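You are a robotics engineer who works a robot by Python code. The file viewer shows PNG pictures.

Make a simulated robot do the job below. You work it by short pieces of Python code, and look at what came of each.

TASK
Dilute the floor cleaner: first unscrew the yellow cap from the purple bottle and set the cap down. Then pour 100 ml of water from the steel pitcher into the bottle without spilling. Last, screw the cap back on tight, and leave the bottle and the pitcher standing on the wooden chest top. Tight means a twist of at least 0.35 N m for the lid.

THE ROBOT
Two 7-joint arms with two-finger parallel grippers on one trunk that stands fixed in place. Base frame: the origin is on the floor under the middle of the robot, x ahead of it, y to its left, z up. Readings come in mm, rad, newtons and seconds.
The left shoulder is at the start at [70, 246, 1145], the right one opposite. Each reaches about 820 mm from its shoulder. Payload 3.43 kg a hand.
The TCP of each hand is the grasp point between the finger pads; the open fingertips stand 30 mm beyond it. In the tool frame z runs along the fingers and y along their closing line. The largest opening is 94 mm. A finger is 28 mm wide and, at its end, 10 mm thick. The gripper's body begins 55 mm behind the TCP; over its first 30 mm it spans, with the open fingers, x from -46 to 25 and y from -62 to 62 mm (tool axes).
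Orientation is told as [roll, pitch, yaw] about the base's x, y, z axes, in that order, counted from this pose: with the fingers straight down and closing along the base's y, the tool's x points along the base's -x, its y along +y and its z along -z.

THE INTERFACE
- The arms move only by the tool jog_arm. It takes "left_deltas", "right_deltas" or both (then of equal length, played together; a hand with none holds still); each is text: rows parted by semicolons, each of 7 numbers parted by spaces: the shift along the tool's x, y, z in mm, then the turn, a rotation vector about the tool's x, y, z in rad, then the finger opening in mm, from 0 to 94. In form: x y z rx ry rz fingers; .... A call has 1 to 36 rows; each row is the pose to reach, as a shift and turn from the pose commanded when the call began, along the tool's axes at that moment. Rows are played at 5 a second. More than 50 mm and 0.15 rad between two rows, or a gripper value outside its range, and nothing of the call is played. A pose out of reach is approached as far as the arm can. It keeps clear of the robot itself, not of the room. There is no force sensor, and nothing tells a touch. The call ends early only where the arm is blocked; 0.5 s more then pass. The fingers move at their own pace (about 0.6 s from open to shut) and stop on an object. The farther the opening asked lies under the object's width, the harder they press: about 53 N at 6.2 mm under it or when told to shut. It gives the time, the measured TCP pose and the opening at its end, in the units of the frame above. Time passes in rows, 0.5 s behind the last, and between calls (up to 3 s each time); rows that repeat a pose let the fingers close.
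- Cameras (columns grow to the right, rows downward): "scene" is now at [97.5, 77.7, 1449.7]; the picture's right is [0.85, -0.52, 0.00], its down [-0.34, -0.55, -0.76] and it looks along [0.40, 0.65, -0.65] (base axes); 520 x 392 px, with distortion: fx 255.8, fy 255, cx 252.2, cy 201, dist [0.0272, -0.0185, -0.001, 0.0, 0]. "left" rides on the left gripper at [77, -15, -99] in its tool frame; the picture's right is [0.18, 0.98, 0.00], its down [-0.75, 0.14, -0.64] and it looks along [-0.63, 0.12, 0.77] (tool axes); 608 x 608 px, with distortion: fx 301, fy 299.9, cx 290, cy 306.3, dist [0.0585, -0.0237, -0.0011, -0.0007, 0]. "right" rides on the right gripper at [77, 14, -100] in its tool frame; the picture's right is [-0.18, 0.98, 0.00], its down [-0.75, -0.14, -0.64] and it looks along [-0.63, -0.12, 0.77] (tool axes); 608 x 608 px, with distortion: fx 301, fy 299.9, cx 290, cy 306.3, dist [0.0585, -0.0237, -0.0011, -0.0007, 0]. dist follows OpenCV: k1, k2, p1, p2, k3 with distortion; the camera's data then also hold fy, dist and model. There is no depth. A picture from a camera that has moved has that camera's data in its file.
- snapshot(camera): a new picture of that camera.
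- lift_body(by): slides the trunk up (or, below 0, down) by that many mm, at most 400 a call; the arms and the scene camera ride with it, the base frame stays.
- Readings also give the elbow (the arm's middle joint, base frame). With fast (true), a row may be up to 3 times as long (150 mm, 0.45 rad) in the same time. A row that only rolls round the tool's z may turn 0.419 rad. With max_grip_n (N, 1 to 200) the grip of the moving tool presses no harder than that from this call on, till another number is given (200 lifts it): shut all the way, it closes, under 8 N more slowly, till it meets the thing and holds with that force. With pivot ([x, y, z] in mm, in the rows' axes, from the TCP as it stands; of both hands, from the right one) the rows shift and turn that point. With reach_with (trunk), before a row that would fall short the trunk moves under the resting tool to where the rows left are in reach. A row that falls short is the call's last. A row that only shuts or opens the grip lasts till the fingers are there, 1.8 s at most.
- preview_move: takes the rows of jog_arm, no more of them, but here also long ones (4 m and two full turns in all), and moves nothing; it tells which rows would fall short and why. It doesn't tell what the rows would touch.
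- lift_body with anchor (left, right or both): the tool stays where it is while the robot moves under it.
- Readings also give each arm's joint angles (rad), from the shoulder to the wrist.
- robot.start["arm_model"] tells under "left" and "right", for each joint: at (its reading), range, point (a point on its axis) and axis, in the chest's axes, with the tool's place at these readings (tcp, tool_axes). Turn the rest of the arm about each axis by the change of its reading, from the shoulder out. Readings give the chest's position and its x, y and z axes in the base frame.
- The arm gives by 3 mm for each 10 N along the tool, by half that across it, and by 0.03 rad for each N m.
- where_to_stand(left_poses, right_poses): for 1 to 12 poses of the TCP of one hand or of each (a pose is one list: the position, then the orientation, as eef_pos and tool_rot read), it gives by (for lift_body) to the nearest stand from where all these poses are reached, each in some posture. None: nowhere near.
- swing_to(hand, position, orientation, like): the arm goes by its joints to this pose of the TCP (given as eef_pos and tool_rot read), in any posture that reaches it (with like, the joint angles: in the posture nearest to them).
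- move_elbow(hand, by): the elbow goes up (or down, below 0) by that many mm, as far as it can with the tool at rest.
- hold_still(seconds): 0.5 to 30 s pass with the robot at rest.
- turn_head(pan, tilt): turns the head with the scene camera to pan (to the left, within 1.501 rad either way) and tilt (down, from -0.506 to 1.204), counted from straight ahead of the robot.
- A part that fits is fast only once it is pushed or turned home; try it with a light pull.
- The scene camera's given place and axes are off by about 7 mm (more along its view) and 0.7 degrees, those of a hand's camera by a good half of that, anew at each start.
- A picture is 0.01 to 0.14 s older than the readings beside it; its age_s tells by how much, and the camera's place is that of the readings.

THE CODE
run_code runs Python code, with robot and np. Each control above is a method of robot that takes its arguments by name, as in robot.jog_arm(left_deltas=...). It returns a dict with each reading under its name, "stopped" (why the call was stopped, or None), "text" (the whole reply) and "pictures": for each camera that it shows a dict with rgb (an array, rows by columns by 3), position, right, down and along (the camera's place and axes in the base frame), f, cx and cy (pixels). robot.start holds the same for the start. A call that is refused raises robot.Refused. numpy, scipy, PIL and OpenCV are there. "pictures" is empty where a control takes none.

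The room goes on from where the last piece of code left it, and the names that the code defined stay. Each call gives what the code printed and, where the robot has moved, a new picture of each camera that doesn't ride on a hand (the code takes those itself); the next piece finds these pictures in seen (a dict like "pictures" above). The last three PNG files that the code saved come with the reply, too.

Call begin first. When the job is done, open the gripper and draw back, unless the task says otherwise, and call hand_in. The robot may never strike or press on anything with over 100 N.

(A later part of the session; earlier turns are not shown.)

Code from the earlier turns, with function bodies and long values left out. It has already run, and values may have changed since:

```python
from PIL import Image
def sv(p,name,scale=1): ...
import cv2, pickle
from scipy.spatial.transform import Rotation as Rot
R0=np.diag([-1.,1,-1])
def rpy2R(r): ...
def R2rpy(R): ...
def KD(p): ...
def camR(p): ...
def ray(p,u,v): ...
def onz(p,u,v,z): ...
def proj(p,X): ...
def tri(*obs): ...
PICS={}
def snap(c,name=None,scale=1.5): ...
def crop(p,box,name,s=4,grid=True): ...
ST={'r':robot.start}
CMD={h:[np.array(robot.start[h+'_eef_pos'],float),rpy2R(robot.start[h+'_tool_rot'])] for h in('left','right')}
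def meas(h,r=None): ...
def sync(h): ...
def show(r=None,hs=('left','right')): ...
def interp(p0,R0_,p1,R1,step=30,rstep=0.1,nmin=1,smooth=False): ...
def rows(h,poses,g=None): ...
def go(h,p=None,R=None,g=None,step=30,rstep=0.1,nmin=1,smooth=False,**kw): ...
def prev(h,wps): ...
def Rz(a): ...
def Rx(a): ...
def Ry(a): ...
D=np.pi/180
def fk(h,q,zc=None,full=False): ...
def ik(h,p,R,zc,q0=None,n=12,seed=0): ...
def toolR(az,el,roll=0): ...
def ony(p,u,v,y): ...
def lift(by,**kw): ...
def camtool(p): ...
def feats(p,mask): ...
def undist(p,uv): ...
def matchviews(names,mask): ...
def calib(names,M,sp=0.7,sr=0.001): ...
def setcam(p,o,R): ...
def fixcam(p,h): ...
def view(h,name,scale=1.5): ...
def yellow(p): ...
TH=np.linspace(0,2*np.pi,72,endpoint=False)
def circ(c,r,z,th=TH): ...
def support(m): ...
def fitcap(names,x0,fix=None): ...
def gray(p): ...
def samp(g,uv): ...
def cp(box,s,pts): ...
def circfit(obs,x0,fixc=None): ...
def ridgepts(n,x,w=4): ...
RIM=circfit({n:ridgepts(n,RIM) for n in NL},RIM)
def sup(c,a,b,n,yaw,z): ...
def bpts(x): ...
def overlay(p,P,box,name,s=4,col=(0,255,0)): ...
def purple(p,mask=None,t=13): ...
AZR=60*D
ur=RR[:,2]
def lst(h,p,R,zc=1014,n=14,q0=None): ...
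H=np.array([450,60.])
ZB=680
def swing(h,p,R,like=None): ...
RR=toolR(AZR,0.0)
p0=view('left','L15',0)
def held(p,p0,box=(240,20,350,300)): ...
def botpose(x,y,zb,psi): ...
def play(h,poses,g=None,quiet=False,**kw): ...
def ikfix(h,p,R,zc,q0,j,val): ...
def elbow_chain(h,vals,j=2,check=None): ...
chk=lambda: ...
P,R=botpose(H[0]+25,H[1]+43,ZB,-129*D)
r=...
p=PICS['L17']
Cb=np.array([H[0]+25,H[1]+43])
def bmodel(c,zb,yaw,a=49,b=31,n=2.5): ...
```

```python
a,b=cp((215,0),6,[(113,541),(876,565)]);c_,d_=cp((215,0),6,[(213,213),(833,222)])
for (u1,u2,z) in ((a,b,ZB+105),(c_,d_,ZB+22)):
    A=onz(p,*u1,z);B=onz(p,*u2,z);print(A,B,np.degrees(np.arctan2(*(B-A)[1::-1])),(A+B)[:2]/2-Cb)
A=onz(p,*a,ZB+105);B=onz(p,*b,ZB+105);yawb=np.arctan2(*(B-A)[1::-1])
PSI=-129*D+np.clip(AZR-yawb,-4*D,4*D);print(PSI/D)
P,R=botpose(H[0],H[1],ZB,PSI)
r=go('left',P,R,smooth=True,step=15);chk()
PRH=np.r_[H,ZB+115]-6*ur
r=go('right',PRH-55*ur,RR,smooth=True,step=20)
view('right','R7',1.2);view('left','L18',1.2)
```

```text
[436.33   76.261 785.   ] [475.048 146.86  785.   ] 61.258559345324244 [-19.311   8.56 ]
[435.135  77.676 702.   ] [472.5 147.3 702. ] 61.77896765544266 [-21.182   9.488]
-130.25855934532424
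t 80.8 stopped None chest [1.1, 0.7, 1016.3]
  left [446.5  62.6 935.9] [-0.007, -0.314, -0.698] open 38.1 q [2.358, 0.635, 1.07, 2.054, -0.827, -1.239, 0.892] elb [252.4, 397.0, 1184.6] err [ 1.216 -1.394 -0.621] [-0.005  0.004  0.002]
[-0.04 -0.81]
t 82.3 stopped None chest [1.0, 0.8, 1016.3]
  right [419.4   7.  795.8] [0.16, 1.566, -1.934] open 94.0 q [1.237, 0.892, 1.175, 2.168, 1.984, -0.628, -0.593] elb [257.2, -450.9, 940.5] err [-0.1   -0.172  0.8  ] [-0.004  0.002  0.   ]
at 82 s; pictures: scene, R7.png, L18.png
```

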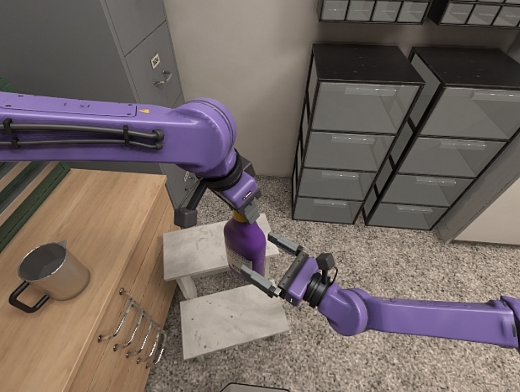

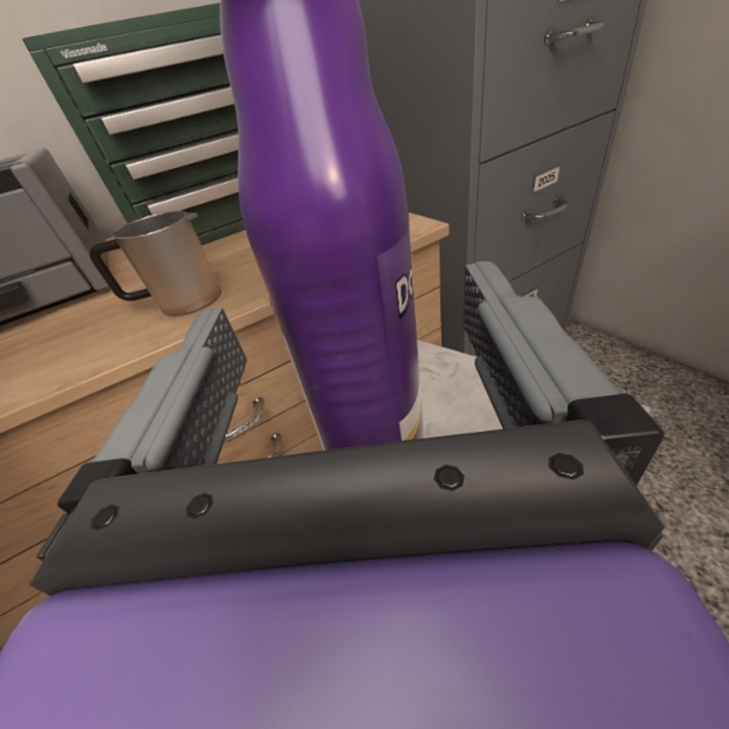

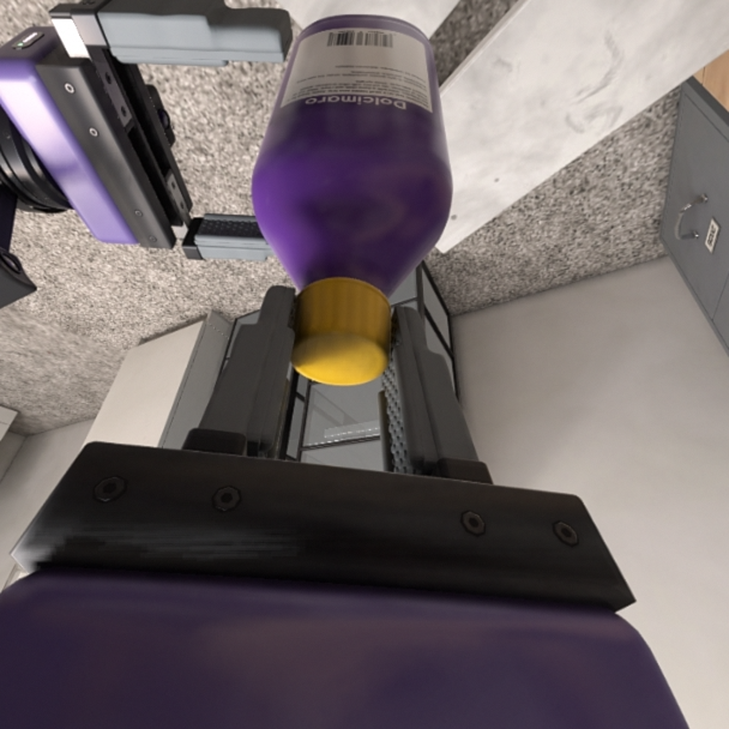

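```python
r=go('right',PRH,RR,smooth=True,step=15)
r=go('right',g=70,nmin=3);chk()
a=view('left','L19',0)
r=go('right',g=0,nmin=5);show();chk()
b=view('left','L20',0)
Image.fromarray(np.hstack([a['rgb'][:350,80:450],b['rgb'][:350,80:450]])).resize((1480,700)).save('a.png')
view('right','R8',1.0)
```

```text
t 83.9 stopped None chest [1.1, 0.8, 1016.3]
  right [446.7  54.4 794.8] [0.209, 1.566, -1.888] open 94.0 q [1.237, 0.703, 1.225, 2.025, 2.126, -0.632, -0.658] elb [293.2, -414.6, 928.4] err [-0.3   -0.404 -0.2  ] [-0.005  0.001 -0.003]
t 84.9 stopped None chest [1.0, 0.8, 1016.3]
  right [446.5  54.5 794.1] [0.142, 1.565, -1.953] open 69.9 q [1.239, 0.703, 1.225, 2.028, 2.131, -0.632, -0.663] elb [292.7, -412.6, 928.8] err [-0.5   -0.304 -0.9  ] [-0.005  0.002 -0.001]
[-0.19 -0.98]
t 86.3 stopped None chest [1.0, 0.7, 1016.3]
  right [446.7  54.4 794.2] [-2.876, 1.569, 1.309] open 64.4 q [1.232, 0.702, 1.227, 2.023, 2.117, -0.637, -0.651] elb [291.5, -410.9, 928.0] err [-0.3   -0.404 -0.8  ] [ 0.002 -0.    -0.004]
t 86.3 stopped None chest [1.0, 0.7, 1016.3]
  left [446.4  62.2 935.9] [0.002, -0.315, -0.7] open 38.1 q [2.36, 0.632, 1.07, 2.056, -0.833, -1.239, 0.897] elb [253.9, 394.9, 1180.6] err [ 1.116 -1.794 -0.621] [ 0.001 -0.002  0.003]
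  right [446.7  54.4 794.2] [-2.876, 1.569, 1.309] open 64.4 q [1.232, 0.702, 1.227, 2.023, 2.117, -0.637, -0.651] elb [291.5, -410.9, 928.0] err [-0.3   -0.404 -0.8  ] [ 0.002 -0.    -0.004]
[-0.11 -0.16]
at 86 s; pictures: scene, a.png, R8.png
```

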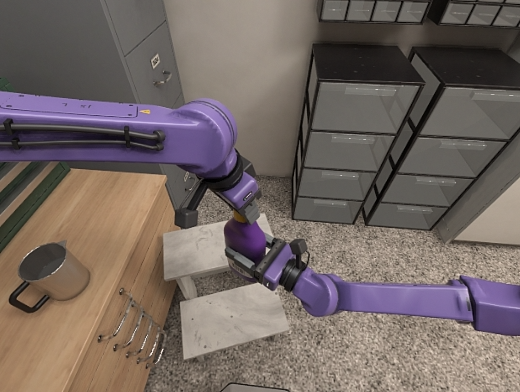

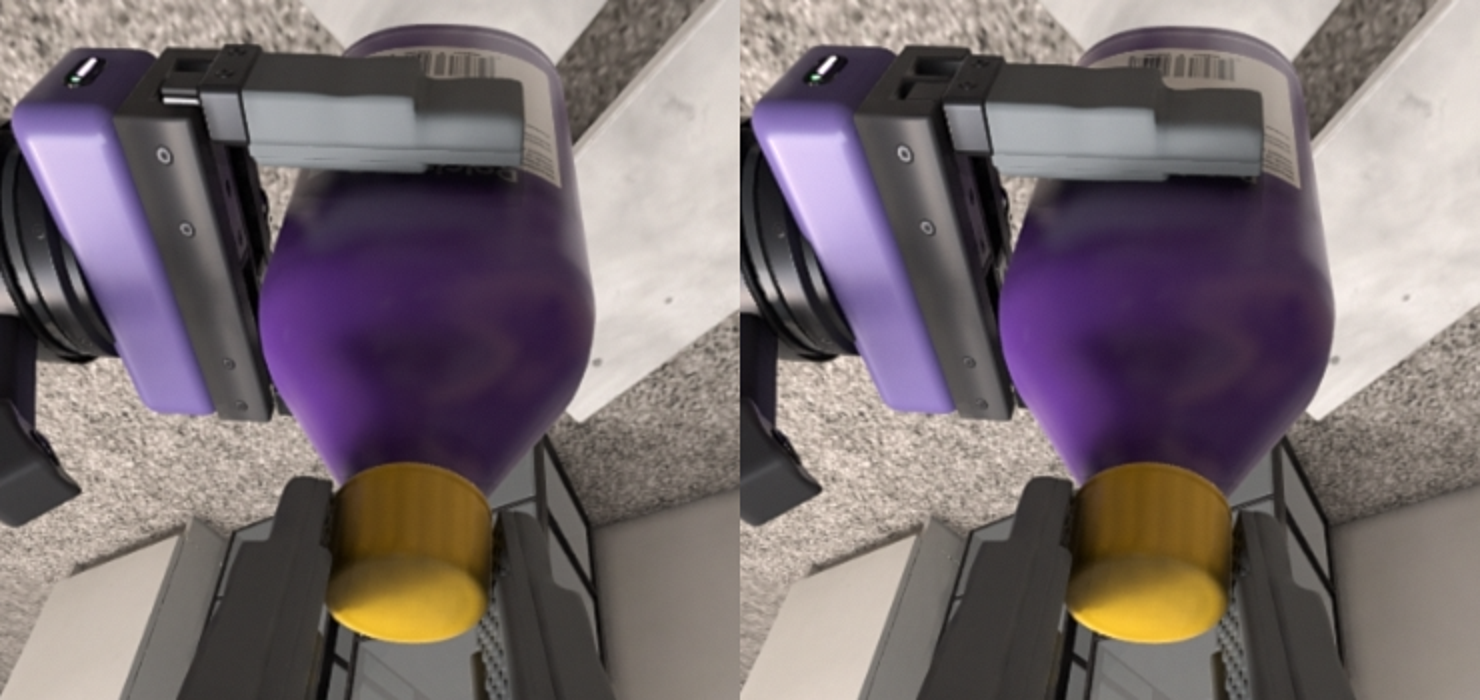

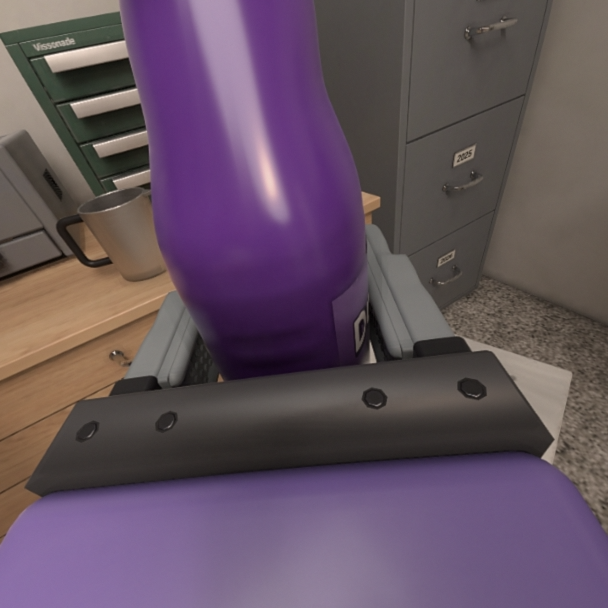

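```python
def both(d,n=6):
    d=np.array(d,float)
    ps={h:interp(CMD[h][0],CMD[h][1],CMD[h][0]+d,CMD[h][1],nmin=n,smooth=True) for h in CMD}
    r=robot.jog_arm(left_deltas=rows('left',ps['left']),right_deltas=rows('right',ps['right']));ST['r']=r
    for h in CMD: CMD[h]=list(ps[h][-1])
    print(r['stopped'],r['left_opening'],r['right_opening'],meas('left')[0]-CMD['left'][0],meas('right')[0]-CMD['right'][0]);return r
for d in ([0,0,12],[0,0,12],[0,0,12],[0,0,-36]): r=both(d,3)
r=robot.hold_still(seconds=1);ST['r']=r;show();chk()
```

```text
None 38.1 64.4 [ 0.216  0.606 -1.421] [ 0.4    0.896 -1.3  ]
None 38.1 64.4 [ 0.816 -0.494  0.079] [ 1.5    0.896 -0.9  ]
None 38.1 64.4 [ 0.516 -2.194  0.579] [-0.4   -0.904 -0.5  ]
None 38.1 64.4 [-0.284 -1.394  0.879] [-0.5    0.296  0.1  ]
t 91.6 stopped None chest [-0.4, -0.3, 1015.4]
  left [444.9  62.8 937.2] [0.001, -0.32, -0.699] open 38.1 q [2.368, 0.634, 1.066, 2.058, -0.827, -1.237, 0.895] elb [251.0, 394.5, 1183.4] err [-0.384 -1.194  0.679] [-0.003 -0.005  0.004]
  right [446.3  55.2 794.9] [1.75, 1.568, -0.346] open 64.4 q [1.243, 0.703, 1.222, 2.028, 2.126, -0.639, -0.656] elb [292.6, -412.9, 930.2] err [-0.7    0.396 -0.1  ] [-0.001 -0.003 -0.002]
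[-0.09  0.01]
at 92 s; pictures: scene
```

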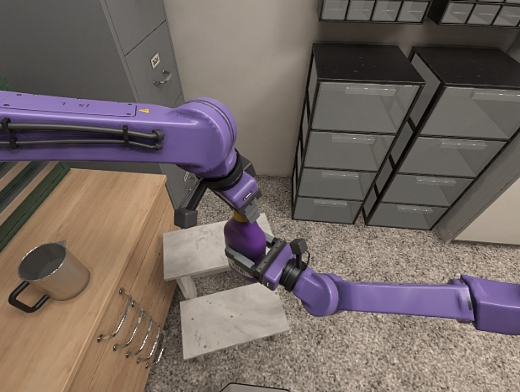

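```python
r0=view('right','R9',0)
go('left',g=66,nmin=3)
go('left',CMD['left'][0]+[0,0,35],smooth=True,step=20)
print(held(view('right','R10',0),r0,(150,100,370,370)));show(hs=('right',))
YAW=-40*D
go('left',[H[0],H[1],975],Rz(YAW)@R0,smooth=True)
view('left','C0',0)
def turnto(yaw,z=None,xy=None,rstep=0.3,quiet=False,g=None):
    global YAW
    P0=CMD['left'][0];P1=P0.copy()
    if z is not None: P1[2]=z
    if xy is not None: P1[:2]=xy
    n=max(1,int(np.ceil(abs(yaw-YAW)/rstep)))
    ps=[(P0+(P1-P0)*i/n,Rz(YAW+(yaw-YAW)*i/n)@R0) for i in range(1,n+1)]
    m=max(1,int(2.8/abs((yaw-YAW)/n+1e-9)))
    for i in range(0,n,m):
        r=play('left',ps[i:i+m],g=g,quiet=quiet)
        if r['stopped']: print('yaw lost');return r
    YAW=yaw;return r
for i,y in enumerate((-105,-170,-230)):
    r=turnto(y*D,rstep=0.14)
    if r['stopped']:break
    view('left','C%d'%(i+1),0)
Image.fromarray(np.hstack([PICS['C%d'%k]['rgb'][:330,130:450] for k in range(i+2) if 'C%d'%k in PICS])).save('a.png')
```

```text
t 92.5 stopped None chest [-0.4, -0.3, 1015.4]
  left [443.9  62.  936.3] [0.001, -0.32, -0.699] open 65.9 q [2.37, 0.634, 1.066, 2.059, -0.827, -1.236, 0.897] elb [251.0, 394.5, 1183.4] err [-1.384 -1.994 -0.221] [-0.003 -0.005  0.004]
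t 93.6 stopped None chest [-0.4, -0.4, 1015.3]
  left [445.2  63.7 970.8] [0.001, -0.32, -0.699] open 65.9 q [2.428, 0.634, 1.091, 2.018, -0.716, -1.309, 0.871] elb [242.8, 394.8, 1195.2] err [-0.084 -0.294 -0.721] [-0.003 -0.005  0.004]
[ 0.55 -0.43]
t 93.6 stopped None chest [-0.4, -0.4, 1015.3]
  right [446.7  54.7 793.1] [-0.765, 1.569, -2.861] open 64.4 q [1.241, 0.705, 1.222, 2.03, 2.128, -0.637, -0.654] elb [291.3, -412.4, 929.8] err [-0.3   -0.104 -1.9  ] [-0.     0.002 -0.002]
t 95.2 stopped None chest [0.1, -0.4, 1016.0]
  left [450.3  60.9 977.4] [-0.002, 0.002, -0.7] open 65.9 q [2.389, 0.415, 1.07, 1.737, -0.347, -1.667, 0.864] elb [268.1, 339.2, 1205.1] err [0.3 0.9 2.4] [-0.     0.003 -0.002]
t 97.4 stopped None chest [0.2, -0.5, 1016.3]
  left [450.4  60.6 976.9] [-0.005, 0.001, -1.833] open 65.9 q [2.15, 0.496, 1.34, 1.737, -0.456, -1.89, -0.051] elb [299.6, 359.8, 1160.6] err [0.4 0.6 1.9] [ 0.002  0.005 -0.   ]
t 99.7 stopped None chest [0.4, -0.3, 1014.1]
  left [450.6  59.9 975.7] [-0.003, 0.001, -2.964] open 65.9 q [1.915, 0.515, 1.611, 1.737, -0.497, -2.14, -0.97] elb [321.3, 362.2, 1107.9] err [ 0.6 -0.1  0.7] [ 0.003 -0.     0.003]
t 101.8 stopped None chest [0.4, -0.2, 1013.8]
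  left [450.5  60.4 976.3] [0.003, -0.001, 2.272] open 65.9 q [1.707, 0.49, 1.847, 1.74, -0.471, -2.407, -1.801] elb [334.3, 356.7, 1059.0] err [0.5 0.4 1.3] [-0.001  0.003  0.003]
at 102 s; pictures: scene, a.png
```

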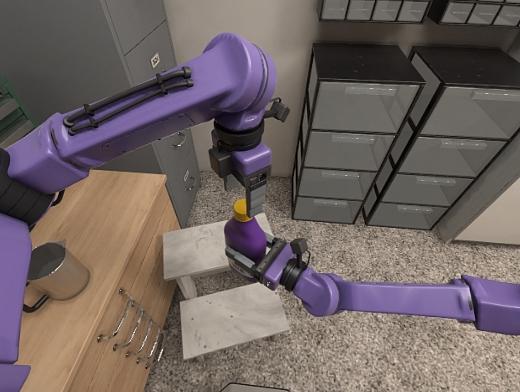

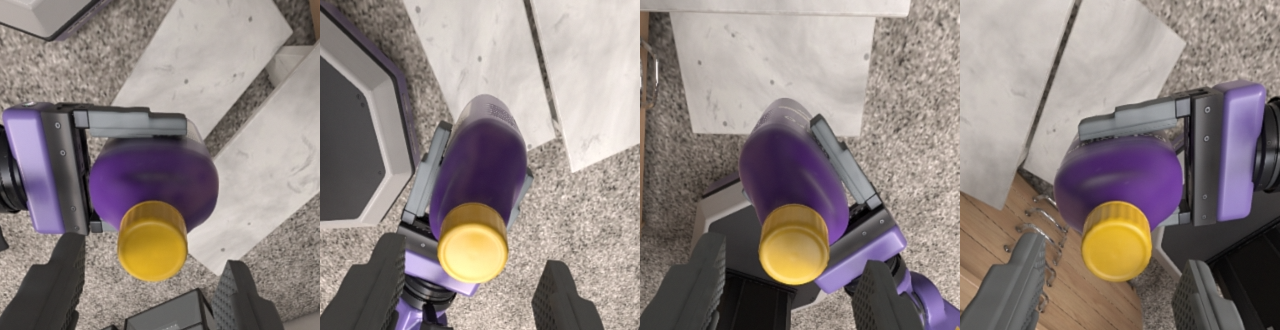

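```python
def yellow(p):
    hsv=cv2.cvtColor(p['rgb'],cv2.COLOR_RGB2HSV)
    m=((hsv[...,0]>16)&(hsv[...,0]<34)&(hsv[...,1]>125)&(hsv[...,2]>60)).astype(np.uint8)
    m=cv2.morphologyEx(m,cv2.MORPH_OPEN,np.ones((3,3)))
    n,lab,stt,_=cv2.connectedComponentsWithStats(m)
    if n<2: return None
    k=1+np.argmax(stt[1:,4]);return (lab==k).astype(np.uint8)
CN=['C0','C1','C2','C3']
CAP1=fitcap(CN,[450,60,929,19,23])
for n in CN: x=fitcap([n],CAP1,fix=CAP1[3:]);print('   rel cmd',PICS[n]['cmd'][0],PICS[n]['tcp'][0])
def cappts(c): return np.r_[circ(c,c[3],c[2]),circ(c,c[3],c[2]-c[4])]
Image.fromarray(np.hstack([overlay(PICS[n],np.r_[cappts(CAP1),bmodel(CAP1,CAP1[2]-249.7,60*D)[:144]],(200,80,370,300),None,2) for n in CN])).save('a.png')
prev('left',[(np.array([*CAP1[:2],CAP1[2]+8]),Rz(YAW+k*D)@R0) for k in (0,-20,60,120,179)])
```

```text
cap [449.221  59.975 930.854  19.057  22.939] 3.1627266863652865
cap [448.891  58.277 929.903  19.057  22.94 ] 0.3735995039444143
   rel cmd [450.  60. 975.] [450.3  60.9 977.4]
cap [448.923  55.626 920.027  19.059  22.938] 4.114417251664127
   rel cmd [450.  60. 975.] [450.4  60.6 976.9]
cap [450.074  60.825 932.651  19.057  22.94 ] 0.4270381398414992
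   rel cmd [450.  60. 975.] [450.6  59.9 975.7]
cap [450.051  59.674 932.679  19.057  22.939] 0.31369872213320865
   rel cmd [450.  60. 975.] [450.5  60.4 976.3]
every row is in reach
at 102 s; pictures: scene, a.png
```

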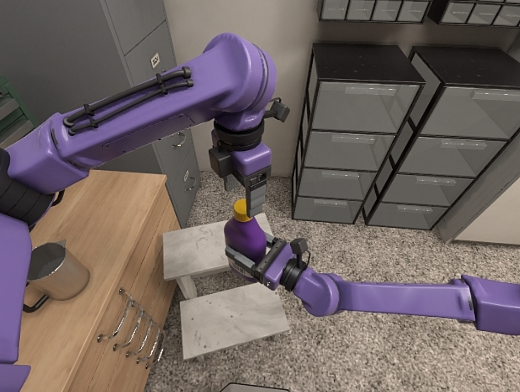

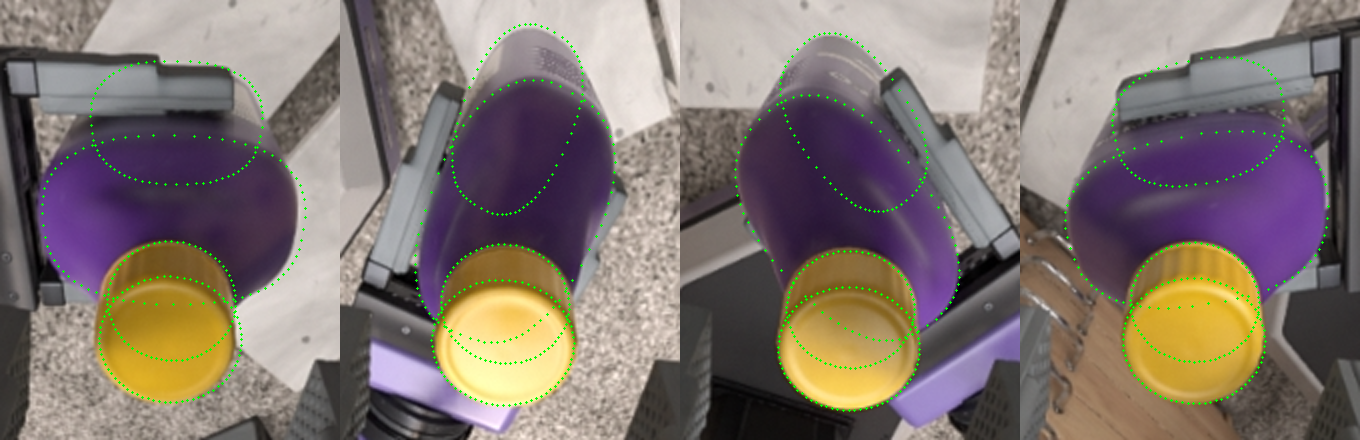

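```python
CXY=np.array([449.2,59.3]);ZC=937.5
turnto(-250*D,xy=CXY,rstep=0.14)
go('left',[*CXY,ZC],smooth=True,step=12)
go('left',g=46,nmin=2,quiet=True)
go('left',g=0,nmin=5);show(hs=('right',))
g0=view('left','G0',0);r0=view('right','R11',0)
YAW0=YAW
def errs():
    out=[]
    for h in('left','right'):
        p,R=meas(h);out.append('%s dp %s dr(mrad) %s o %.1f'%(h[0],np.round(p-CMD[h][0],1),np.round(1000*Rot.from_matrix(R@CMD[h][1].T).as_rotvec()),ST['r'][h+'_opening']))
    return ' | '.join(out)
for k in (2,4,7,12,20,35):
    r=turnto(YAW0+k*D,quiet=True,rstep=0.1);print(k,errs())
    if r['stopped']:break
g1=view('left','G1',0);print(held(view('right','R12',0),r0,(150,100,370,370)))
Image.fromarray(np.hstack([g0['rgb'][60:380,130:450],g1['rgb'][60:380,130:450]])).resize((1280,640)).save('a.png')
```

```text
t 102.8 stopped None chest [0.5, -0.8, 1015.9]
  left [450.3  57.7 975.1] [0.004, 0.001, 1.922] open 65.9 q [1.655, 0.475, 1.895, 1.744, -0.464, -2.468, -2.094] elb [340.2, 354.7, 1050.1] err [ 1.1 -1.6  0.1] [-0.002  0.003  0.002]
t 104.2 stopped None chest [0.4, -0.7, 1015.9]
  left [450.2  59.7 938. ] [0.002, -0.001, 1.922] open 65.9 q [1.553, 0.49, 1.904, 1.792, -0.583, -2.424, -2.124] elb [337.1, 359.4, 1023.3] err [1.  0.4 0.5] [0.    0.002 0.002]
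t 106.4 stopped None chest [0.4, -0.8, 1015.9]
  left [449.5  60.5 937.2] [0.004, -0.001, 1.923] open 37.7 q [1.552, 0.49, 1.902, 1.792, -0.583, -2.423, -2.124] elb [337.1, 359.4, 1023.3] err [ 0.3  1.2 -0.3] [-0.     0.004  0.003]
t 106.4 stopped None chest [0.4, -0.8, 1015.9]
  right [446.7  54.6 792.9] [-0.45, 1.57, -2.545] open 64.4 q [1.237, 0.703, 1.22, 2.025, 2.117, -0.639, -0.648] elb [292.3, -413.8, 927.8] err [-0.3   -0.204 -2.1  ] [-0.     0.001 -0.001]
2 l dp [0.  1.2 0. ] dr(mrad) [  4.   3. -16.] o 37.7 | r dp [-0.5  0.1 -1.8] dr(mrad) [ 1.  1. 12.] o 64.4
4 l dp [-0.8 -0.5  1.3] dr(mrad) [  5.   6. -28.] o 37.7 | r dp [-0.7 -0.2 -1.7] dr(mrad) [ 4.  3. 17.] o 64.4
7 l dp [ 0.1 -0.3  0.8] dr(mrad) [  2.   3. -19.] o 37.7 | r dp [-0.5 -0.1 -1.7] dr(mrad) [ 1.  2. 16.] o 64.4
12 l dp [-0.9 -1.   1.4] dr(mrad) [  6.   2. -17.] o 37.7 | r dp [-0.6 -0.3 -1.6] dr(mrad) [ 5.  1. 14.] o 64.4
20 l dp [-0.8 -0.5  1.4] dr(mrad) [  2.   2. -14.] o 37.7 | r dp [-0.3 -0.2 -1.7] dr(mrad) [4. 1. 8.] o 64.4
35 l dp [ 0.4 -1.   0.8] dr(mrad) [3. 6. 1.] o 37.7 | r dp [-0.2 -0.  -1.5] dr(mrad) [ 1.  2. -4.] o 64.4
[0.54 0.5 ]
at 111 s; pictures: scene, a.png
```

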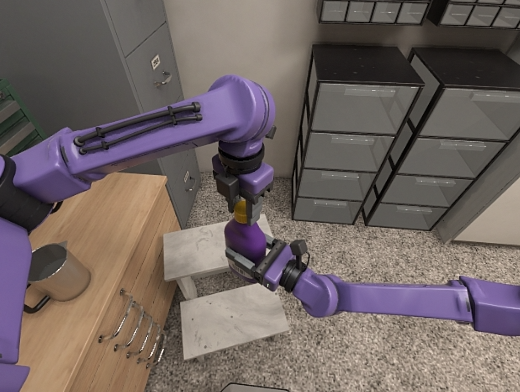

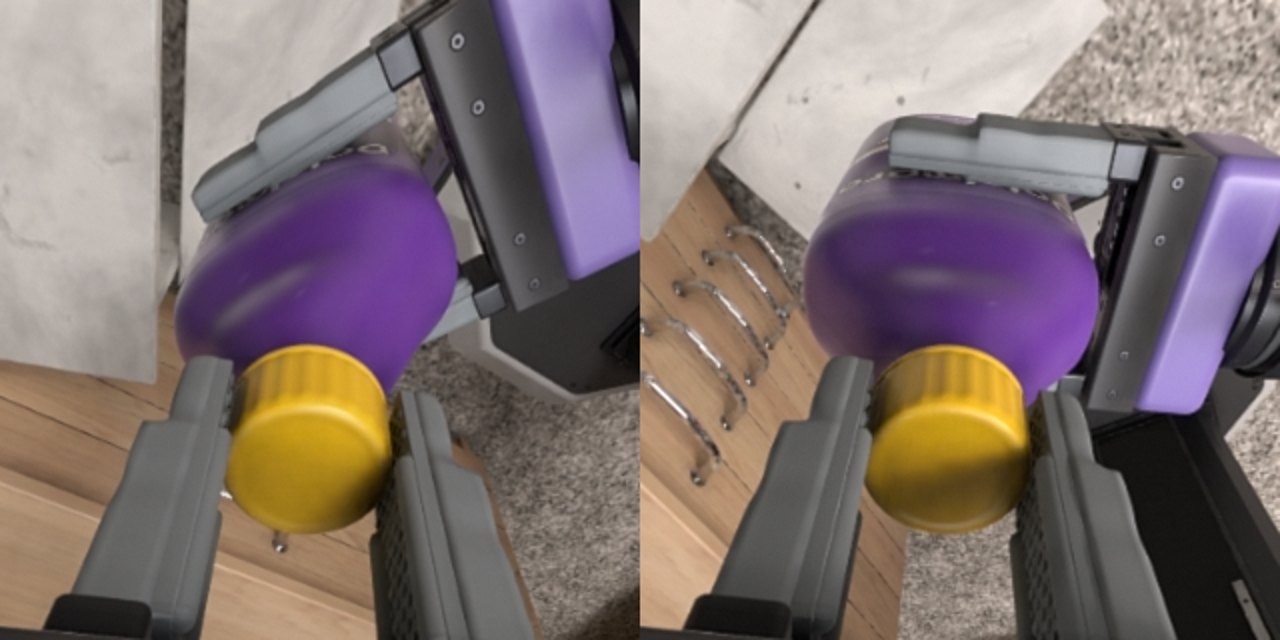

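```python
LOG=[]
for k in range(80,351,45):
    r=turnto(YAW0+k*D,z=ZC+0.8+k/360*3.5,quiet=True,rstep=0.16);print(k,errs(),np.round(r['left_joint angles'][4:],2))
    if r['stopped']:break
    if r['left_joint angles'][6]>2.3: break
g1=view('left','G2',1.3);print(held(view('right','R12',0),r0,(150,100,370,370)))
```

```text
80 l dp [ 0.6 -0.8 -0.3] dr(mrad) [-1.  6. -2.] o 37.7 | r dp [-0.1 -0.  -1.5] dr(mrad) [-0.  6. -3.] o 64.4 [-0.62 -2.06 -1.  ]
125 l dp [ 0.6 -0.8  0.4] dr(mrad) [-1.  3. -2.] o 37.7 | r dp [ 0.1 -0.1 -1.6] dr(mrad) [ 1.  3. -3.] o 64.4 [-0.6  -1.91 -0.33]
170 l dp [ 1.  -1.5  0. ] dr(mrad) [-1.  4. -3.] o 37.7 | r dp [-0.1 -0.  -1.4] dr(mrad) [ 1.  4. -3.] o 64.4 [-0.55 -1.75  0.33]
215 l dp [ 0.9 -1.2 -0.4] dr(mrad) [-4.  0. -0.] o 37.7 | r dp [-0.2 -0.1 -1.9] dr(mrad) [-2.  3. -3.] o 64.4 [-0.48 -1.59  0.98]
260 l dp [ 0.8 -1.  -0.5] dr(mrad) [-2. -0.  1.] o 37.7 | r dp [-0.2 -0.1 -2.1] dr(mrad) [-1.  1.  1.] o 64.4 [-0.37 -1.45  1.61]
305 l dp [-0.2 -0.1 -0.1] dr(mrad) [1. 3. 3.] o 37.7 | r dp [-0.4 -0.4 -1.8] dr(mrad) [ 1.  1. -1.] o 64.4 [-0.19 -1.32  2.2 ]
350 l dp [ 0.2 -0.1 -0.2] dr(mrad) [-1.  2.  2.] o 37.7 | r dp [-0.2 -0.2 -1.9] dr(mrad) [ 0.  1. -3.] o 64.4 [ 0.03 -1.23  2.77]
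[0.48 0.21]
at 121 s; pictures: scene, G2.png
```

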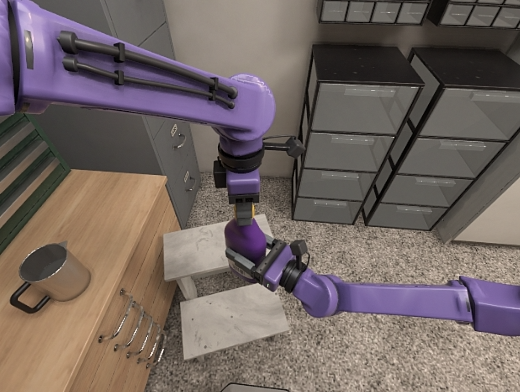

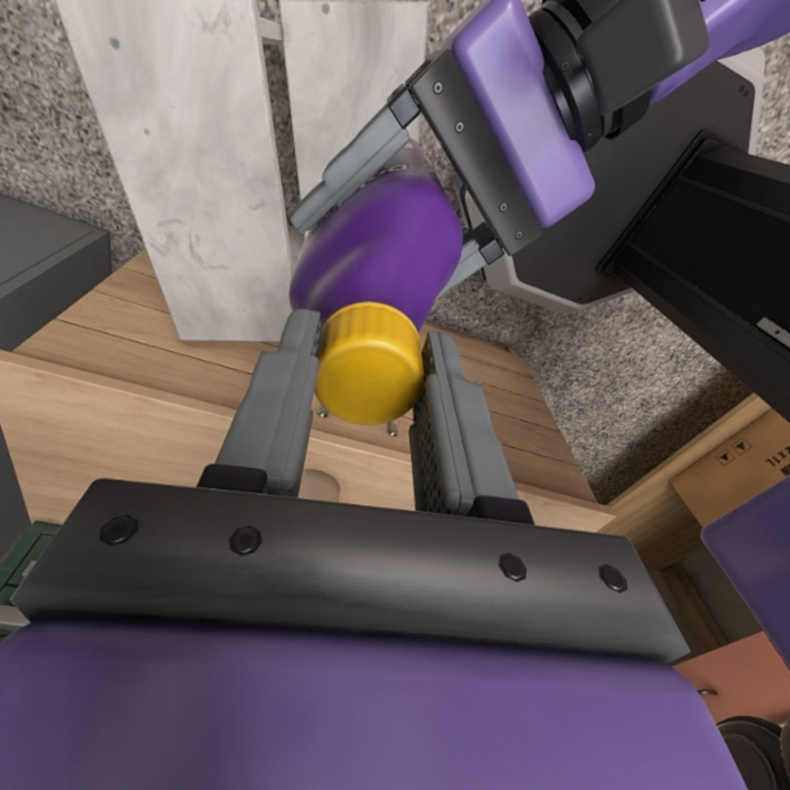

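```python
ZOFF=CMD['left'][0][2];print(ZOFF)
for dz in (3,6):
    go('left',[*CXY,ZOFF+dz],nmin=2,quiet=True);print(dz,errs())
g3=view('left','G3',0)
Image.fromarray(np.hstack([g1['rgb'][60:380,130:450],g3['rgb'][60:380,130:450]])).resize((1280,640)).save('a.png')
print(held(g3,g1,(300,20,450,200)))
```

```text
941.7027777777778
3 l dp [ 1.6 -0.7 -1.2] dr(mrad) [-1. -0. -0.] o 37.7 | r dp [-0.3 -0.2 -1.9] dr(mrad) [-0.  1. -3.] o 64.4
6 l dp [ 0.  -1.6 -0.6] dr(mrad) [-2. -0. -0.] o 37.7 | r dp [-0.3 -0.2 -1.8] dr(mrad) [-1.  4.  0.] o 64.4
[-1.05 -0.13]
at 123 s; pictures: scene, a.png
```

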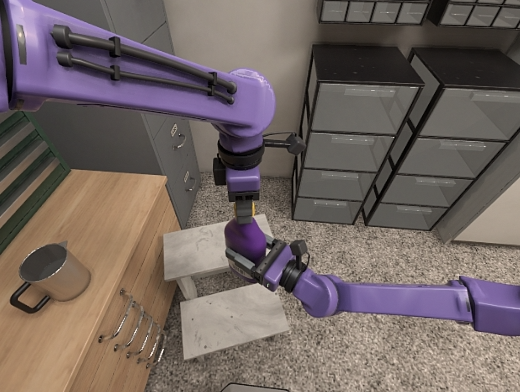

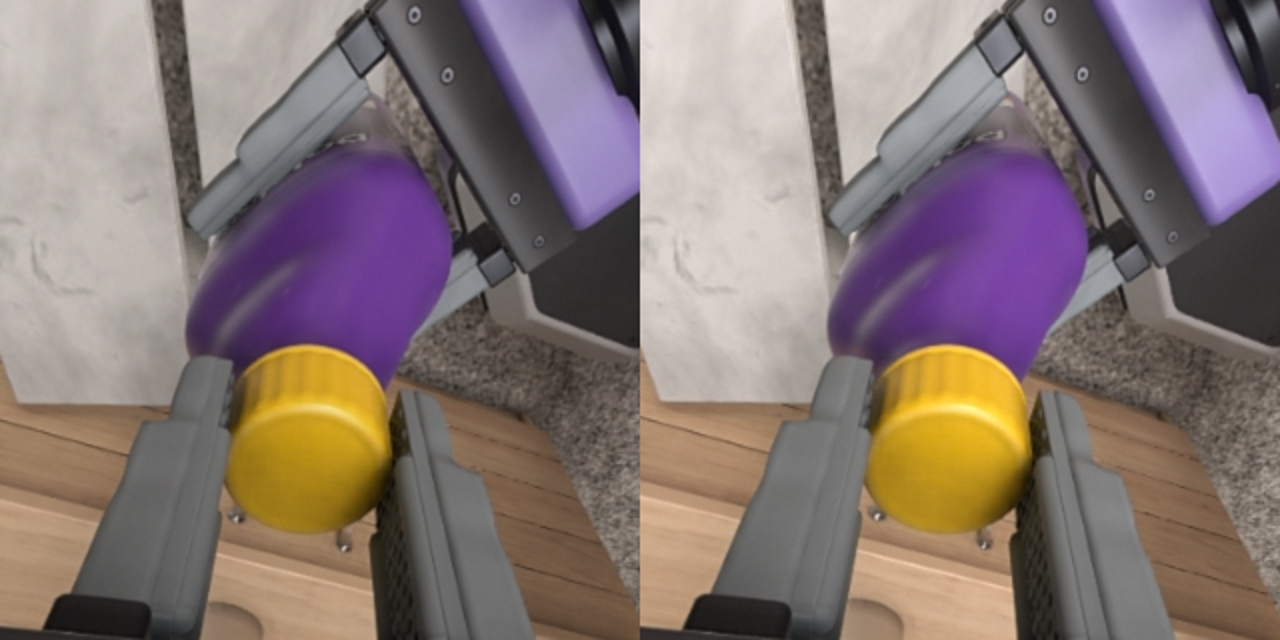

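```python
for dz in (11,18,30,60):
    r=go('left',[*CXY,ZOFF+dz],nmin=3,quiet=True);print(dz,errs())
    if meas('right')[0][2]-CMD['right'][0][2]>-0.3 or abs(r['left_opening']-37.7)>0.6: break
g4=view('left','G4',0);crop(g4,(190,60,400,340),'a.png',4)
s=view('scene','S3',0);crop(s,(190,150,330,300),'b.png',5)
```

```text
11 l dp [ 0.4 -0.4  0.1] dr(mrad) [ 0. -1. -3.] o 37.7 | r dp [-0.2 -0.2 -1.9] dr(mrad) [-1.  2. -3.] o 64.4
18 l dp [ 0.  -0.7 -0.5] dr(mrad) [ 0. -1. -3.] o 37.7 | r dp [-0.4 -0.3 -1.8] dr(mrad) [-0.  3. -4.] o 64.4
30 l dp [ 0.5 -0.4 -0. ] dr(mrad) [-1. -1. -0.] o 37.7 | r dp [-0.3 -0.2 -1.9] dr(mrad) [-1.  2. -2.] o 64.4
60 l dp [ 0.3 -1.1 -0. ] dr(mrad) [ 1. -1. -0.] o 37.7 | r dp [-0.3 -0.2 -1.9] dr(mrad) [-1.  3. -4.] o 64.4
at 127 s; pictures: scene, a.png, b.png
```

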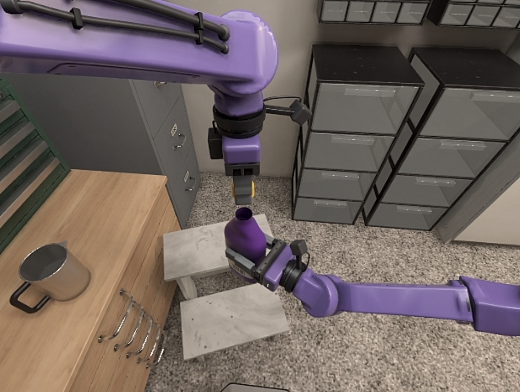

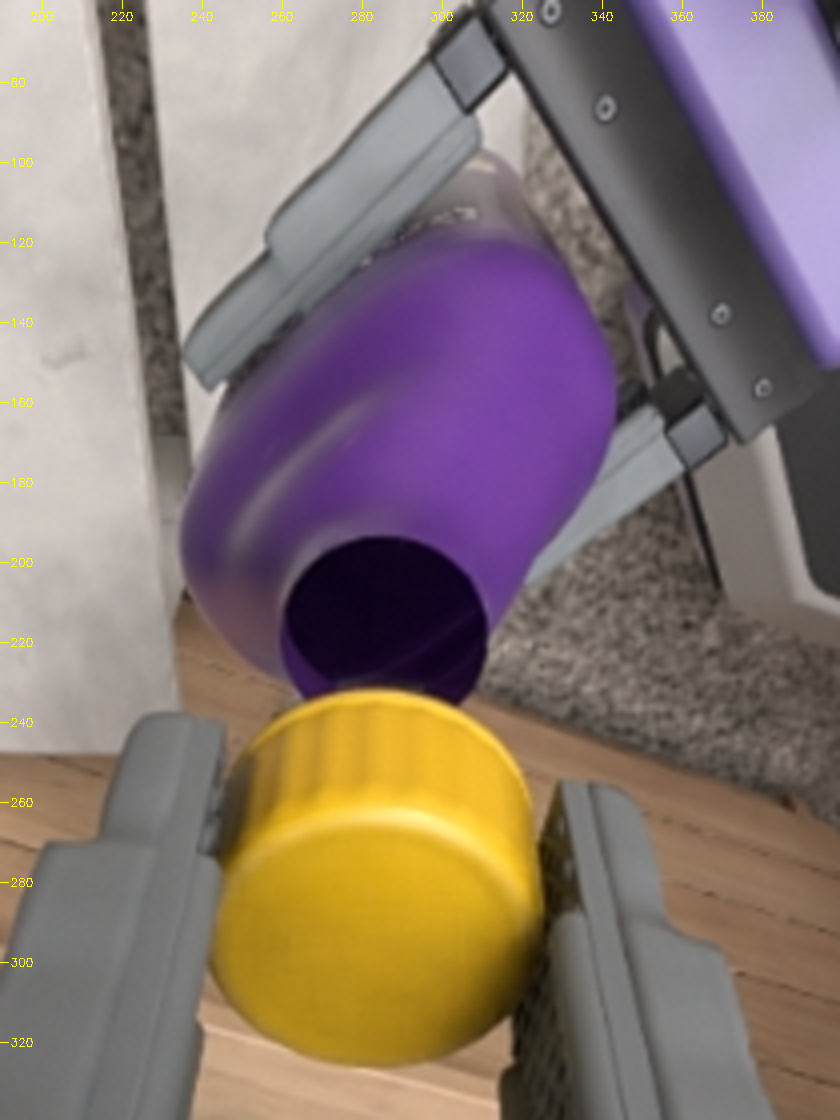

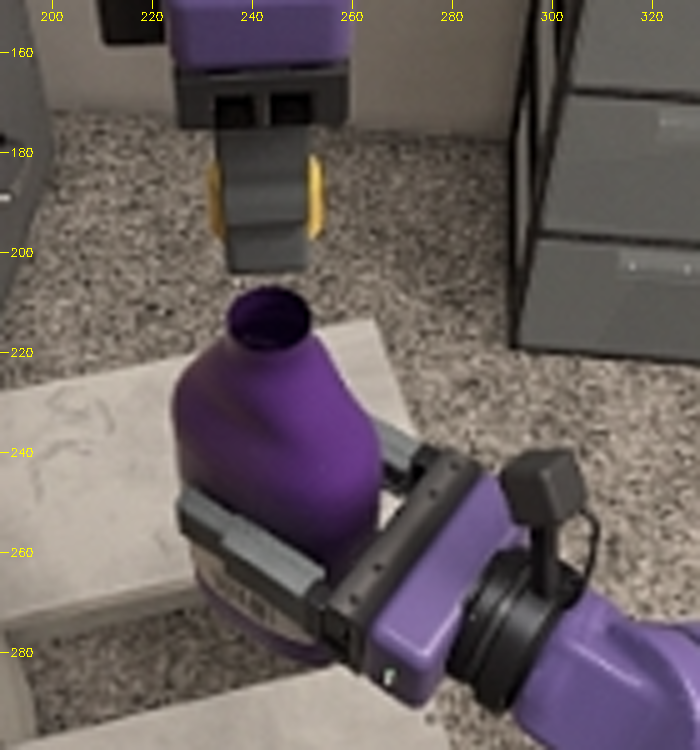

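```python
go('left',[*CXY,1020],smooth=True,quiet=True)
view('left','M0',0)
for i,y in enumerate((40,-20)):
    r=turnto(y*D,rstep=0.14);view('left','M%d'%(i+1),0)
x=fitcap(['M2'],[*CXY,1012,19,23],fix=CAP1[3:]);print('cap rel tcp',x[:3]-PICS['M2']['tcp'][0])
Image.fromarray(np.hstack([overlay(PICS[n],circ(CAP1,16,926,TH[::4]),(240,160,330,250),None,5) for n in ('M0','M1','M2')])).save('a.png')
CAPXY=np.array([545.,505])
prev('left',[(np.array([500,300,980.]),Rz(-20*D)@R0),(np.array([*CAPXY,800.]),Rz(0*D)@R0),(np.array([*CAPXY,653.]),Rz(0*D)@R0)])
```

```text
t 130.0 stopped None chest [0.5, 0.2, 1019.7]
  left [ 450.5   57.7 1019.5] [-0.001, -0.001, 0.703] open 37.7 q [2.637, 0.276, 0.853, 1.672, -0.084, -1.609, 2.056] elb [226.5, 306.5, 1258.4] err [ 1.3 -1.6 -0.5] [-0.    -0.001  0.005]
t 132.1 stopped None chest [0.4, 0.3, 1020.0]
  left [ 449.1   59.4 1019.2] [-0.002, -0.001, -0.35] open 37.7 q [2.423, 0.414, 1.117, 1.676, -0.257, -1.787, 1.25] elb [262.2, 339.3, 1218.8] err [-0.1  0.1 -0.8] [-0.002 -0.    -0.001]
cap [ 448.571   59.638 1010.283   19.054   22.942] 2.450117027539548
cap rel tcp [-0.529  0.238 -8.917]
every row is in reach
at 132 s; pictures: scene, a.png
```

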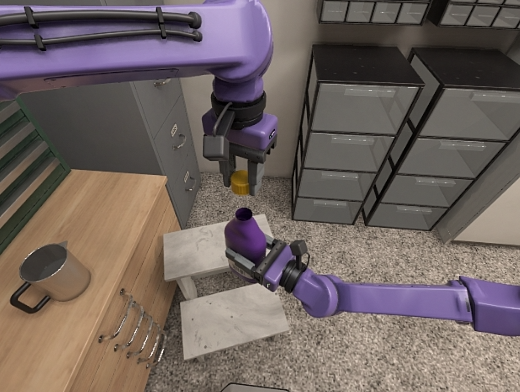

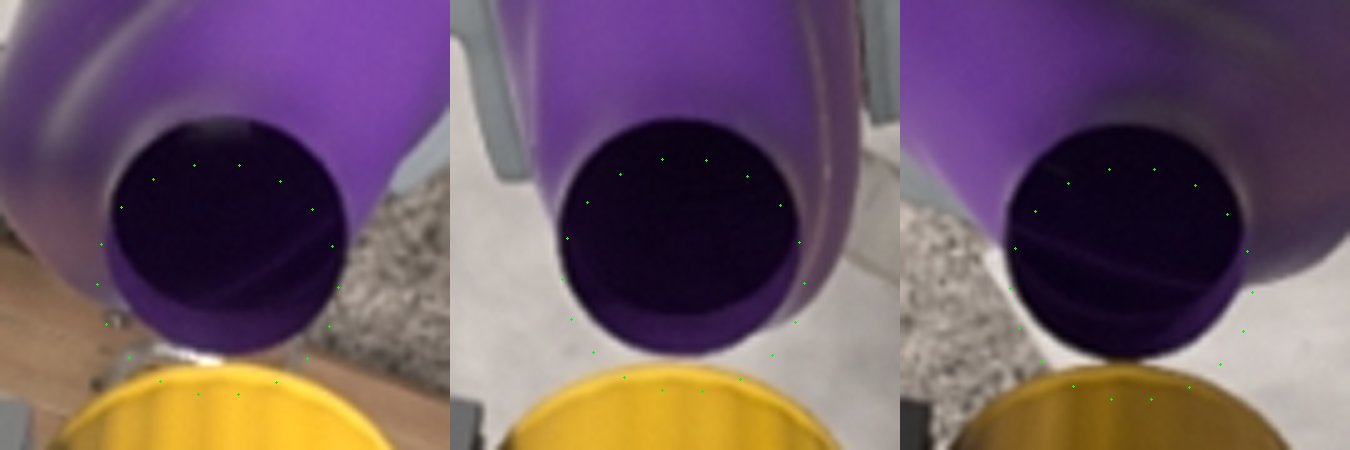

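```python
MO=circfit({'M0':cp((240,160),5,[(228,117),(106,240),(348,240),(228,356)]),'M1':cp((240,160),5,[(230,118),(109,235),(351,235),(230,356)]),'M2':cp((240,160),5,[(226,123),(104,243),(346,240),(225,360)]),'G4':cp((190,60),4,[(385,536),(281,640),(488,630)])},[449,60,16,915])
r=go('left',[500,300,980],Rz(-20*D)@R0,smooth=True,step=35)
if not r['stopped']: r=go('left',[*CAPXY,800],R0,smooth=True,step=35)
YAW=0
view('left','T0',0)
if not r['stopped']: r=go('left',[*CAPXY,665],R0,smooth=True,step=30)
view('left','T1',1.2)
r=robot.turn_head(pan=0.55,tilt=0.85);ST['r']=r
```

```text
[448.768  59.183  16.635 914.156] 0.6211569307121845
t 134.8 stopped None chest [-0.3, 0.4, 1019.5]
  left [500.3 300.  977.8] [-0.002, 0.002, -0.347] open 37.7 q [2.396, 0.946, 0.944, 1.689, -0.478, -1.958, 0.895] elb [211.6, 466.3, 1145.7] err [ 0.3  0.  -2.2] [-0.001  0.003  0.002]
t 137.7 stopped None chest [0.3, 0.9, 1017.2]
  left [545.6 503.8 800. ] [0.003, 0.001, -0.005] open 37.7 q [1.997, 1.089, 0.852, 1.25, -0.81, -1.574, 0.511] elb [218.6, 494.6, 1062.8] err [ 0.6 -1.2  0. ] [ 0.003  0.001 -0.005]
t 139.6 stopped None chest [0.4, 0.4, 1019.0]
  left [544.2 503.4 663.7] [0.001, 0.001, -0.005] open 37.7 q [1.663, 0.976, 0.846, 1.096, -0.853, -1.213, 0.323] elb [252.6, 474.3, 1015.8] err [-0.8 -1.6 -1.3] [ 0.001  0.001 -0.005]
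at 141 s; pictures: scene, T1.png
```

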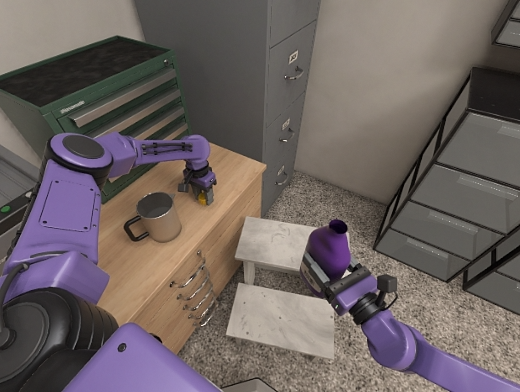

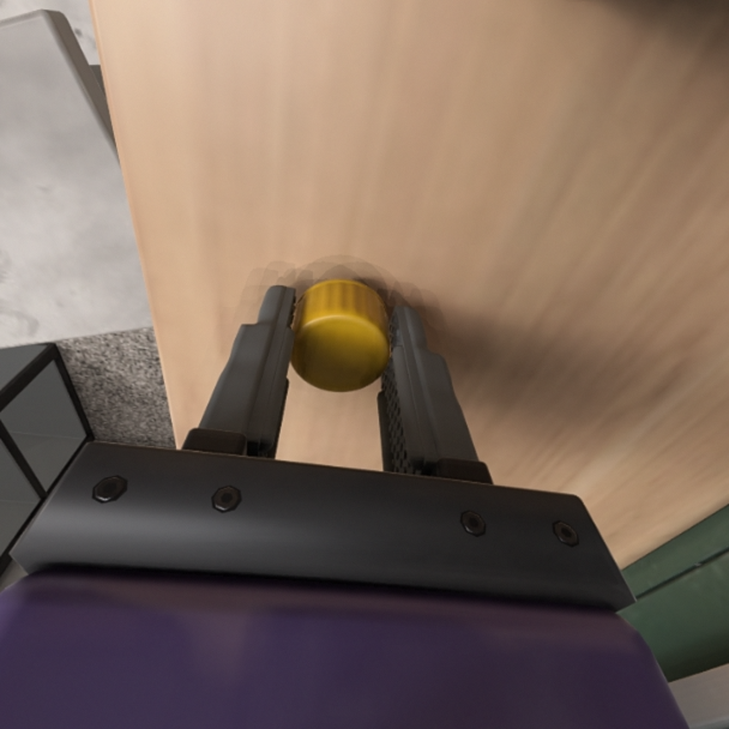

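```python
for z in (658,655,653,651):
    go('left',[*CAPXY,z],nmin=2,quiet=True);p=view('left','T2',0)
    print(z,errs()[:60],'cam z-99',p['position0'][2]-99)
crop(p,(190,190,390,350),'a.png',4)
```

```text
658 l dp [-1.1 -1.4 -0.8] dr(mrad) [2. 1. 2.] o 37.7 | r dp [-0. cam z-99 657.3
655 l dp [-0.8 -1.  -1.9] dr(mrad) [-0.  1.  2.] o 37.7 | r dp [ cam z-99 654.3
653 l dp [-1.1  0.6  0.4] dr(mrad) [-0.  1.  2.] o 37.7 | r dp [ cam z-99 652.2
651 l dp [-1.   0.7  1.9] dr(mrad) [ 2. -1.  4.] o 37.7 | r dp [ cam z-99 651.8
at 144 s; pictures: scene, a.png
```

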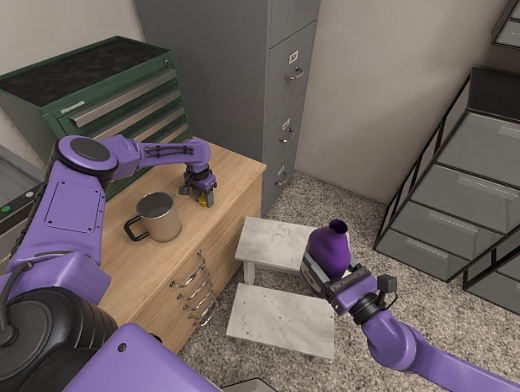

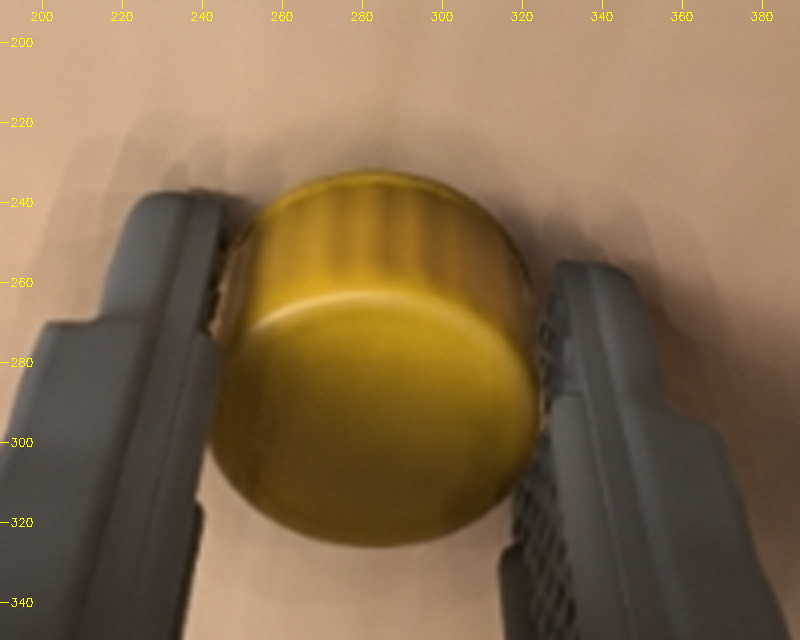

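```python
go('left',[*CAPXY,652.7],nmin=2,quiet=True)
go('left',g=60,nmin=3,quiet=True)
go('left',[*CAPXY,700],smooth=True,step=20,quiet=True)
p=view('left','T3',0);CAPT=fitcap(['T3'],[*CAPXY,644,19,23],fix=CAP1[3:])
go('left',[520,505,830],smooth=True,step=35,g=94)
# views into the pitcher: camera ~170 mm above the rim, looking down at about 60 deg
PC=RIM[:2].copy()
CT,CRt=camtool(PICS['L6'])
def posefor(yaw,back,zc):
    R=Rz(yaw)@Ry(15*D)@R0
    campos=np.r_[PC-back*np.array([np.cos(yaw+10*D),np.sin(yaw+10*D)]),zc]
    return campos-R@CT,R
WV=[posefor(0*D,55,915),posefor(60*D,55,915),posefor(-60*D,55,915)]
print([w[0] for w in WV])
r=prev('left',WV)
```

```text
cap [542.801 504.085 645.344  19.057  22.939] 0.6395721953472389
t 148.0 stopped None chest [0.6, 0.3, 1025.9]
  left [521.8 505.5 829. ] [0.002, -0.001, 0.004] open 94.1 q [2.073, 1.206, 0.89, 1.384, -0.852, -1.682, 0.613] elb [188.0, 509.9, 1067.9] err [ 1.8  0.5 -1. ] [ 0.002 -0.001  0.004]
[array([386.663, 542.756, 799.792]), array([383.905, 539.824, 799.792]), array([390.581, 541.833, 799.792])]
every row is in reach
at 148 s; pictures: scene
```

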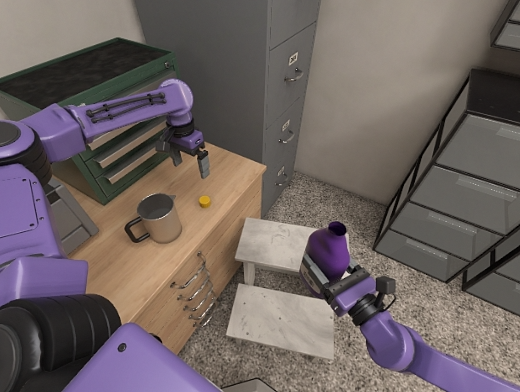

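```python
def waterviews(tag,idx=(0,1,2)):
    for i in idx:
        P,R=WV[i]
        r=go('left',P,R,g=94,smooth=True,step=30,rstep=0.14)
        if r['stopped']: return
        robot.hold_still(seconds=0.5)
        view('left',tag+str(i),0)
go('left',WV[0][0]+[30,0,25],WV[0][1],smooth=True,quiet=True)
waterviews('WA')
for i in range(3):
    p=PICS['WA%d'%i];crop(p,(170,110,420,370),'abc'[i]+'.png',4)
```

```text
t 150.6 stopped None chest [0.5, 0.4, 1025.9]
  left [387.1 543.1 797.8] [-0.002, 0.258, 0.001] open 94.1 q [2.26, 1.557, 0.756, 1.628, -0.831, -2.105, 0.789] elb [99.5, 538.2, 1024.9] err [ 0.437  0.344 -1.992] [-0.002 -0.004  0.002]
t 153.8 stopped None chest [0.6, 0.4, 1025.9]
  left [383.7 540.4 799.3] [0.004, 0.265, 1.044] open 94.1 q [2.285, 1.672, 0.801, 1.597, -0.737, -2.04, 1.684] elb [77.4, 538.2, 1006.5] err [-0.205  0.576 -0.492] [-0.001  0.005 -0.004]
t 159.2 stopped None chest [0.6, 0.3, 1025.9]
  left [390.5 542.4 798.4] [-0.001, 0.261, -1.048] open 94.1 q [2.3, 1.653, 0.757, 1.827, -1.145, -2.066, -0.152] elb [81.4, 536.6, 1004.5] err [-0.081  0.567 -1.392] [-0.001  0.    -0.001]
at 160 s; pictures: scene, a.png, b.png, c.png
```

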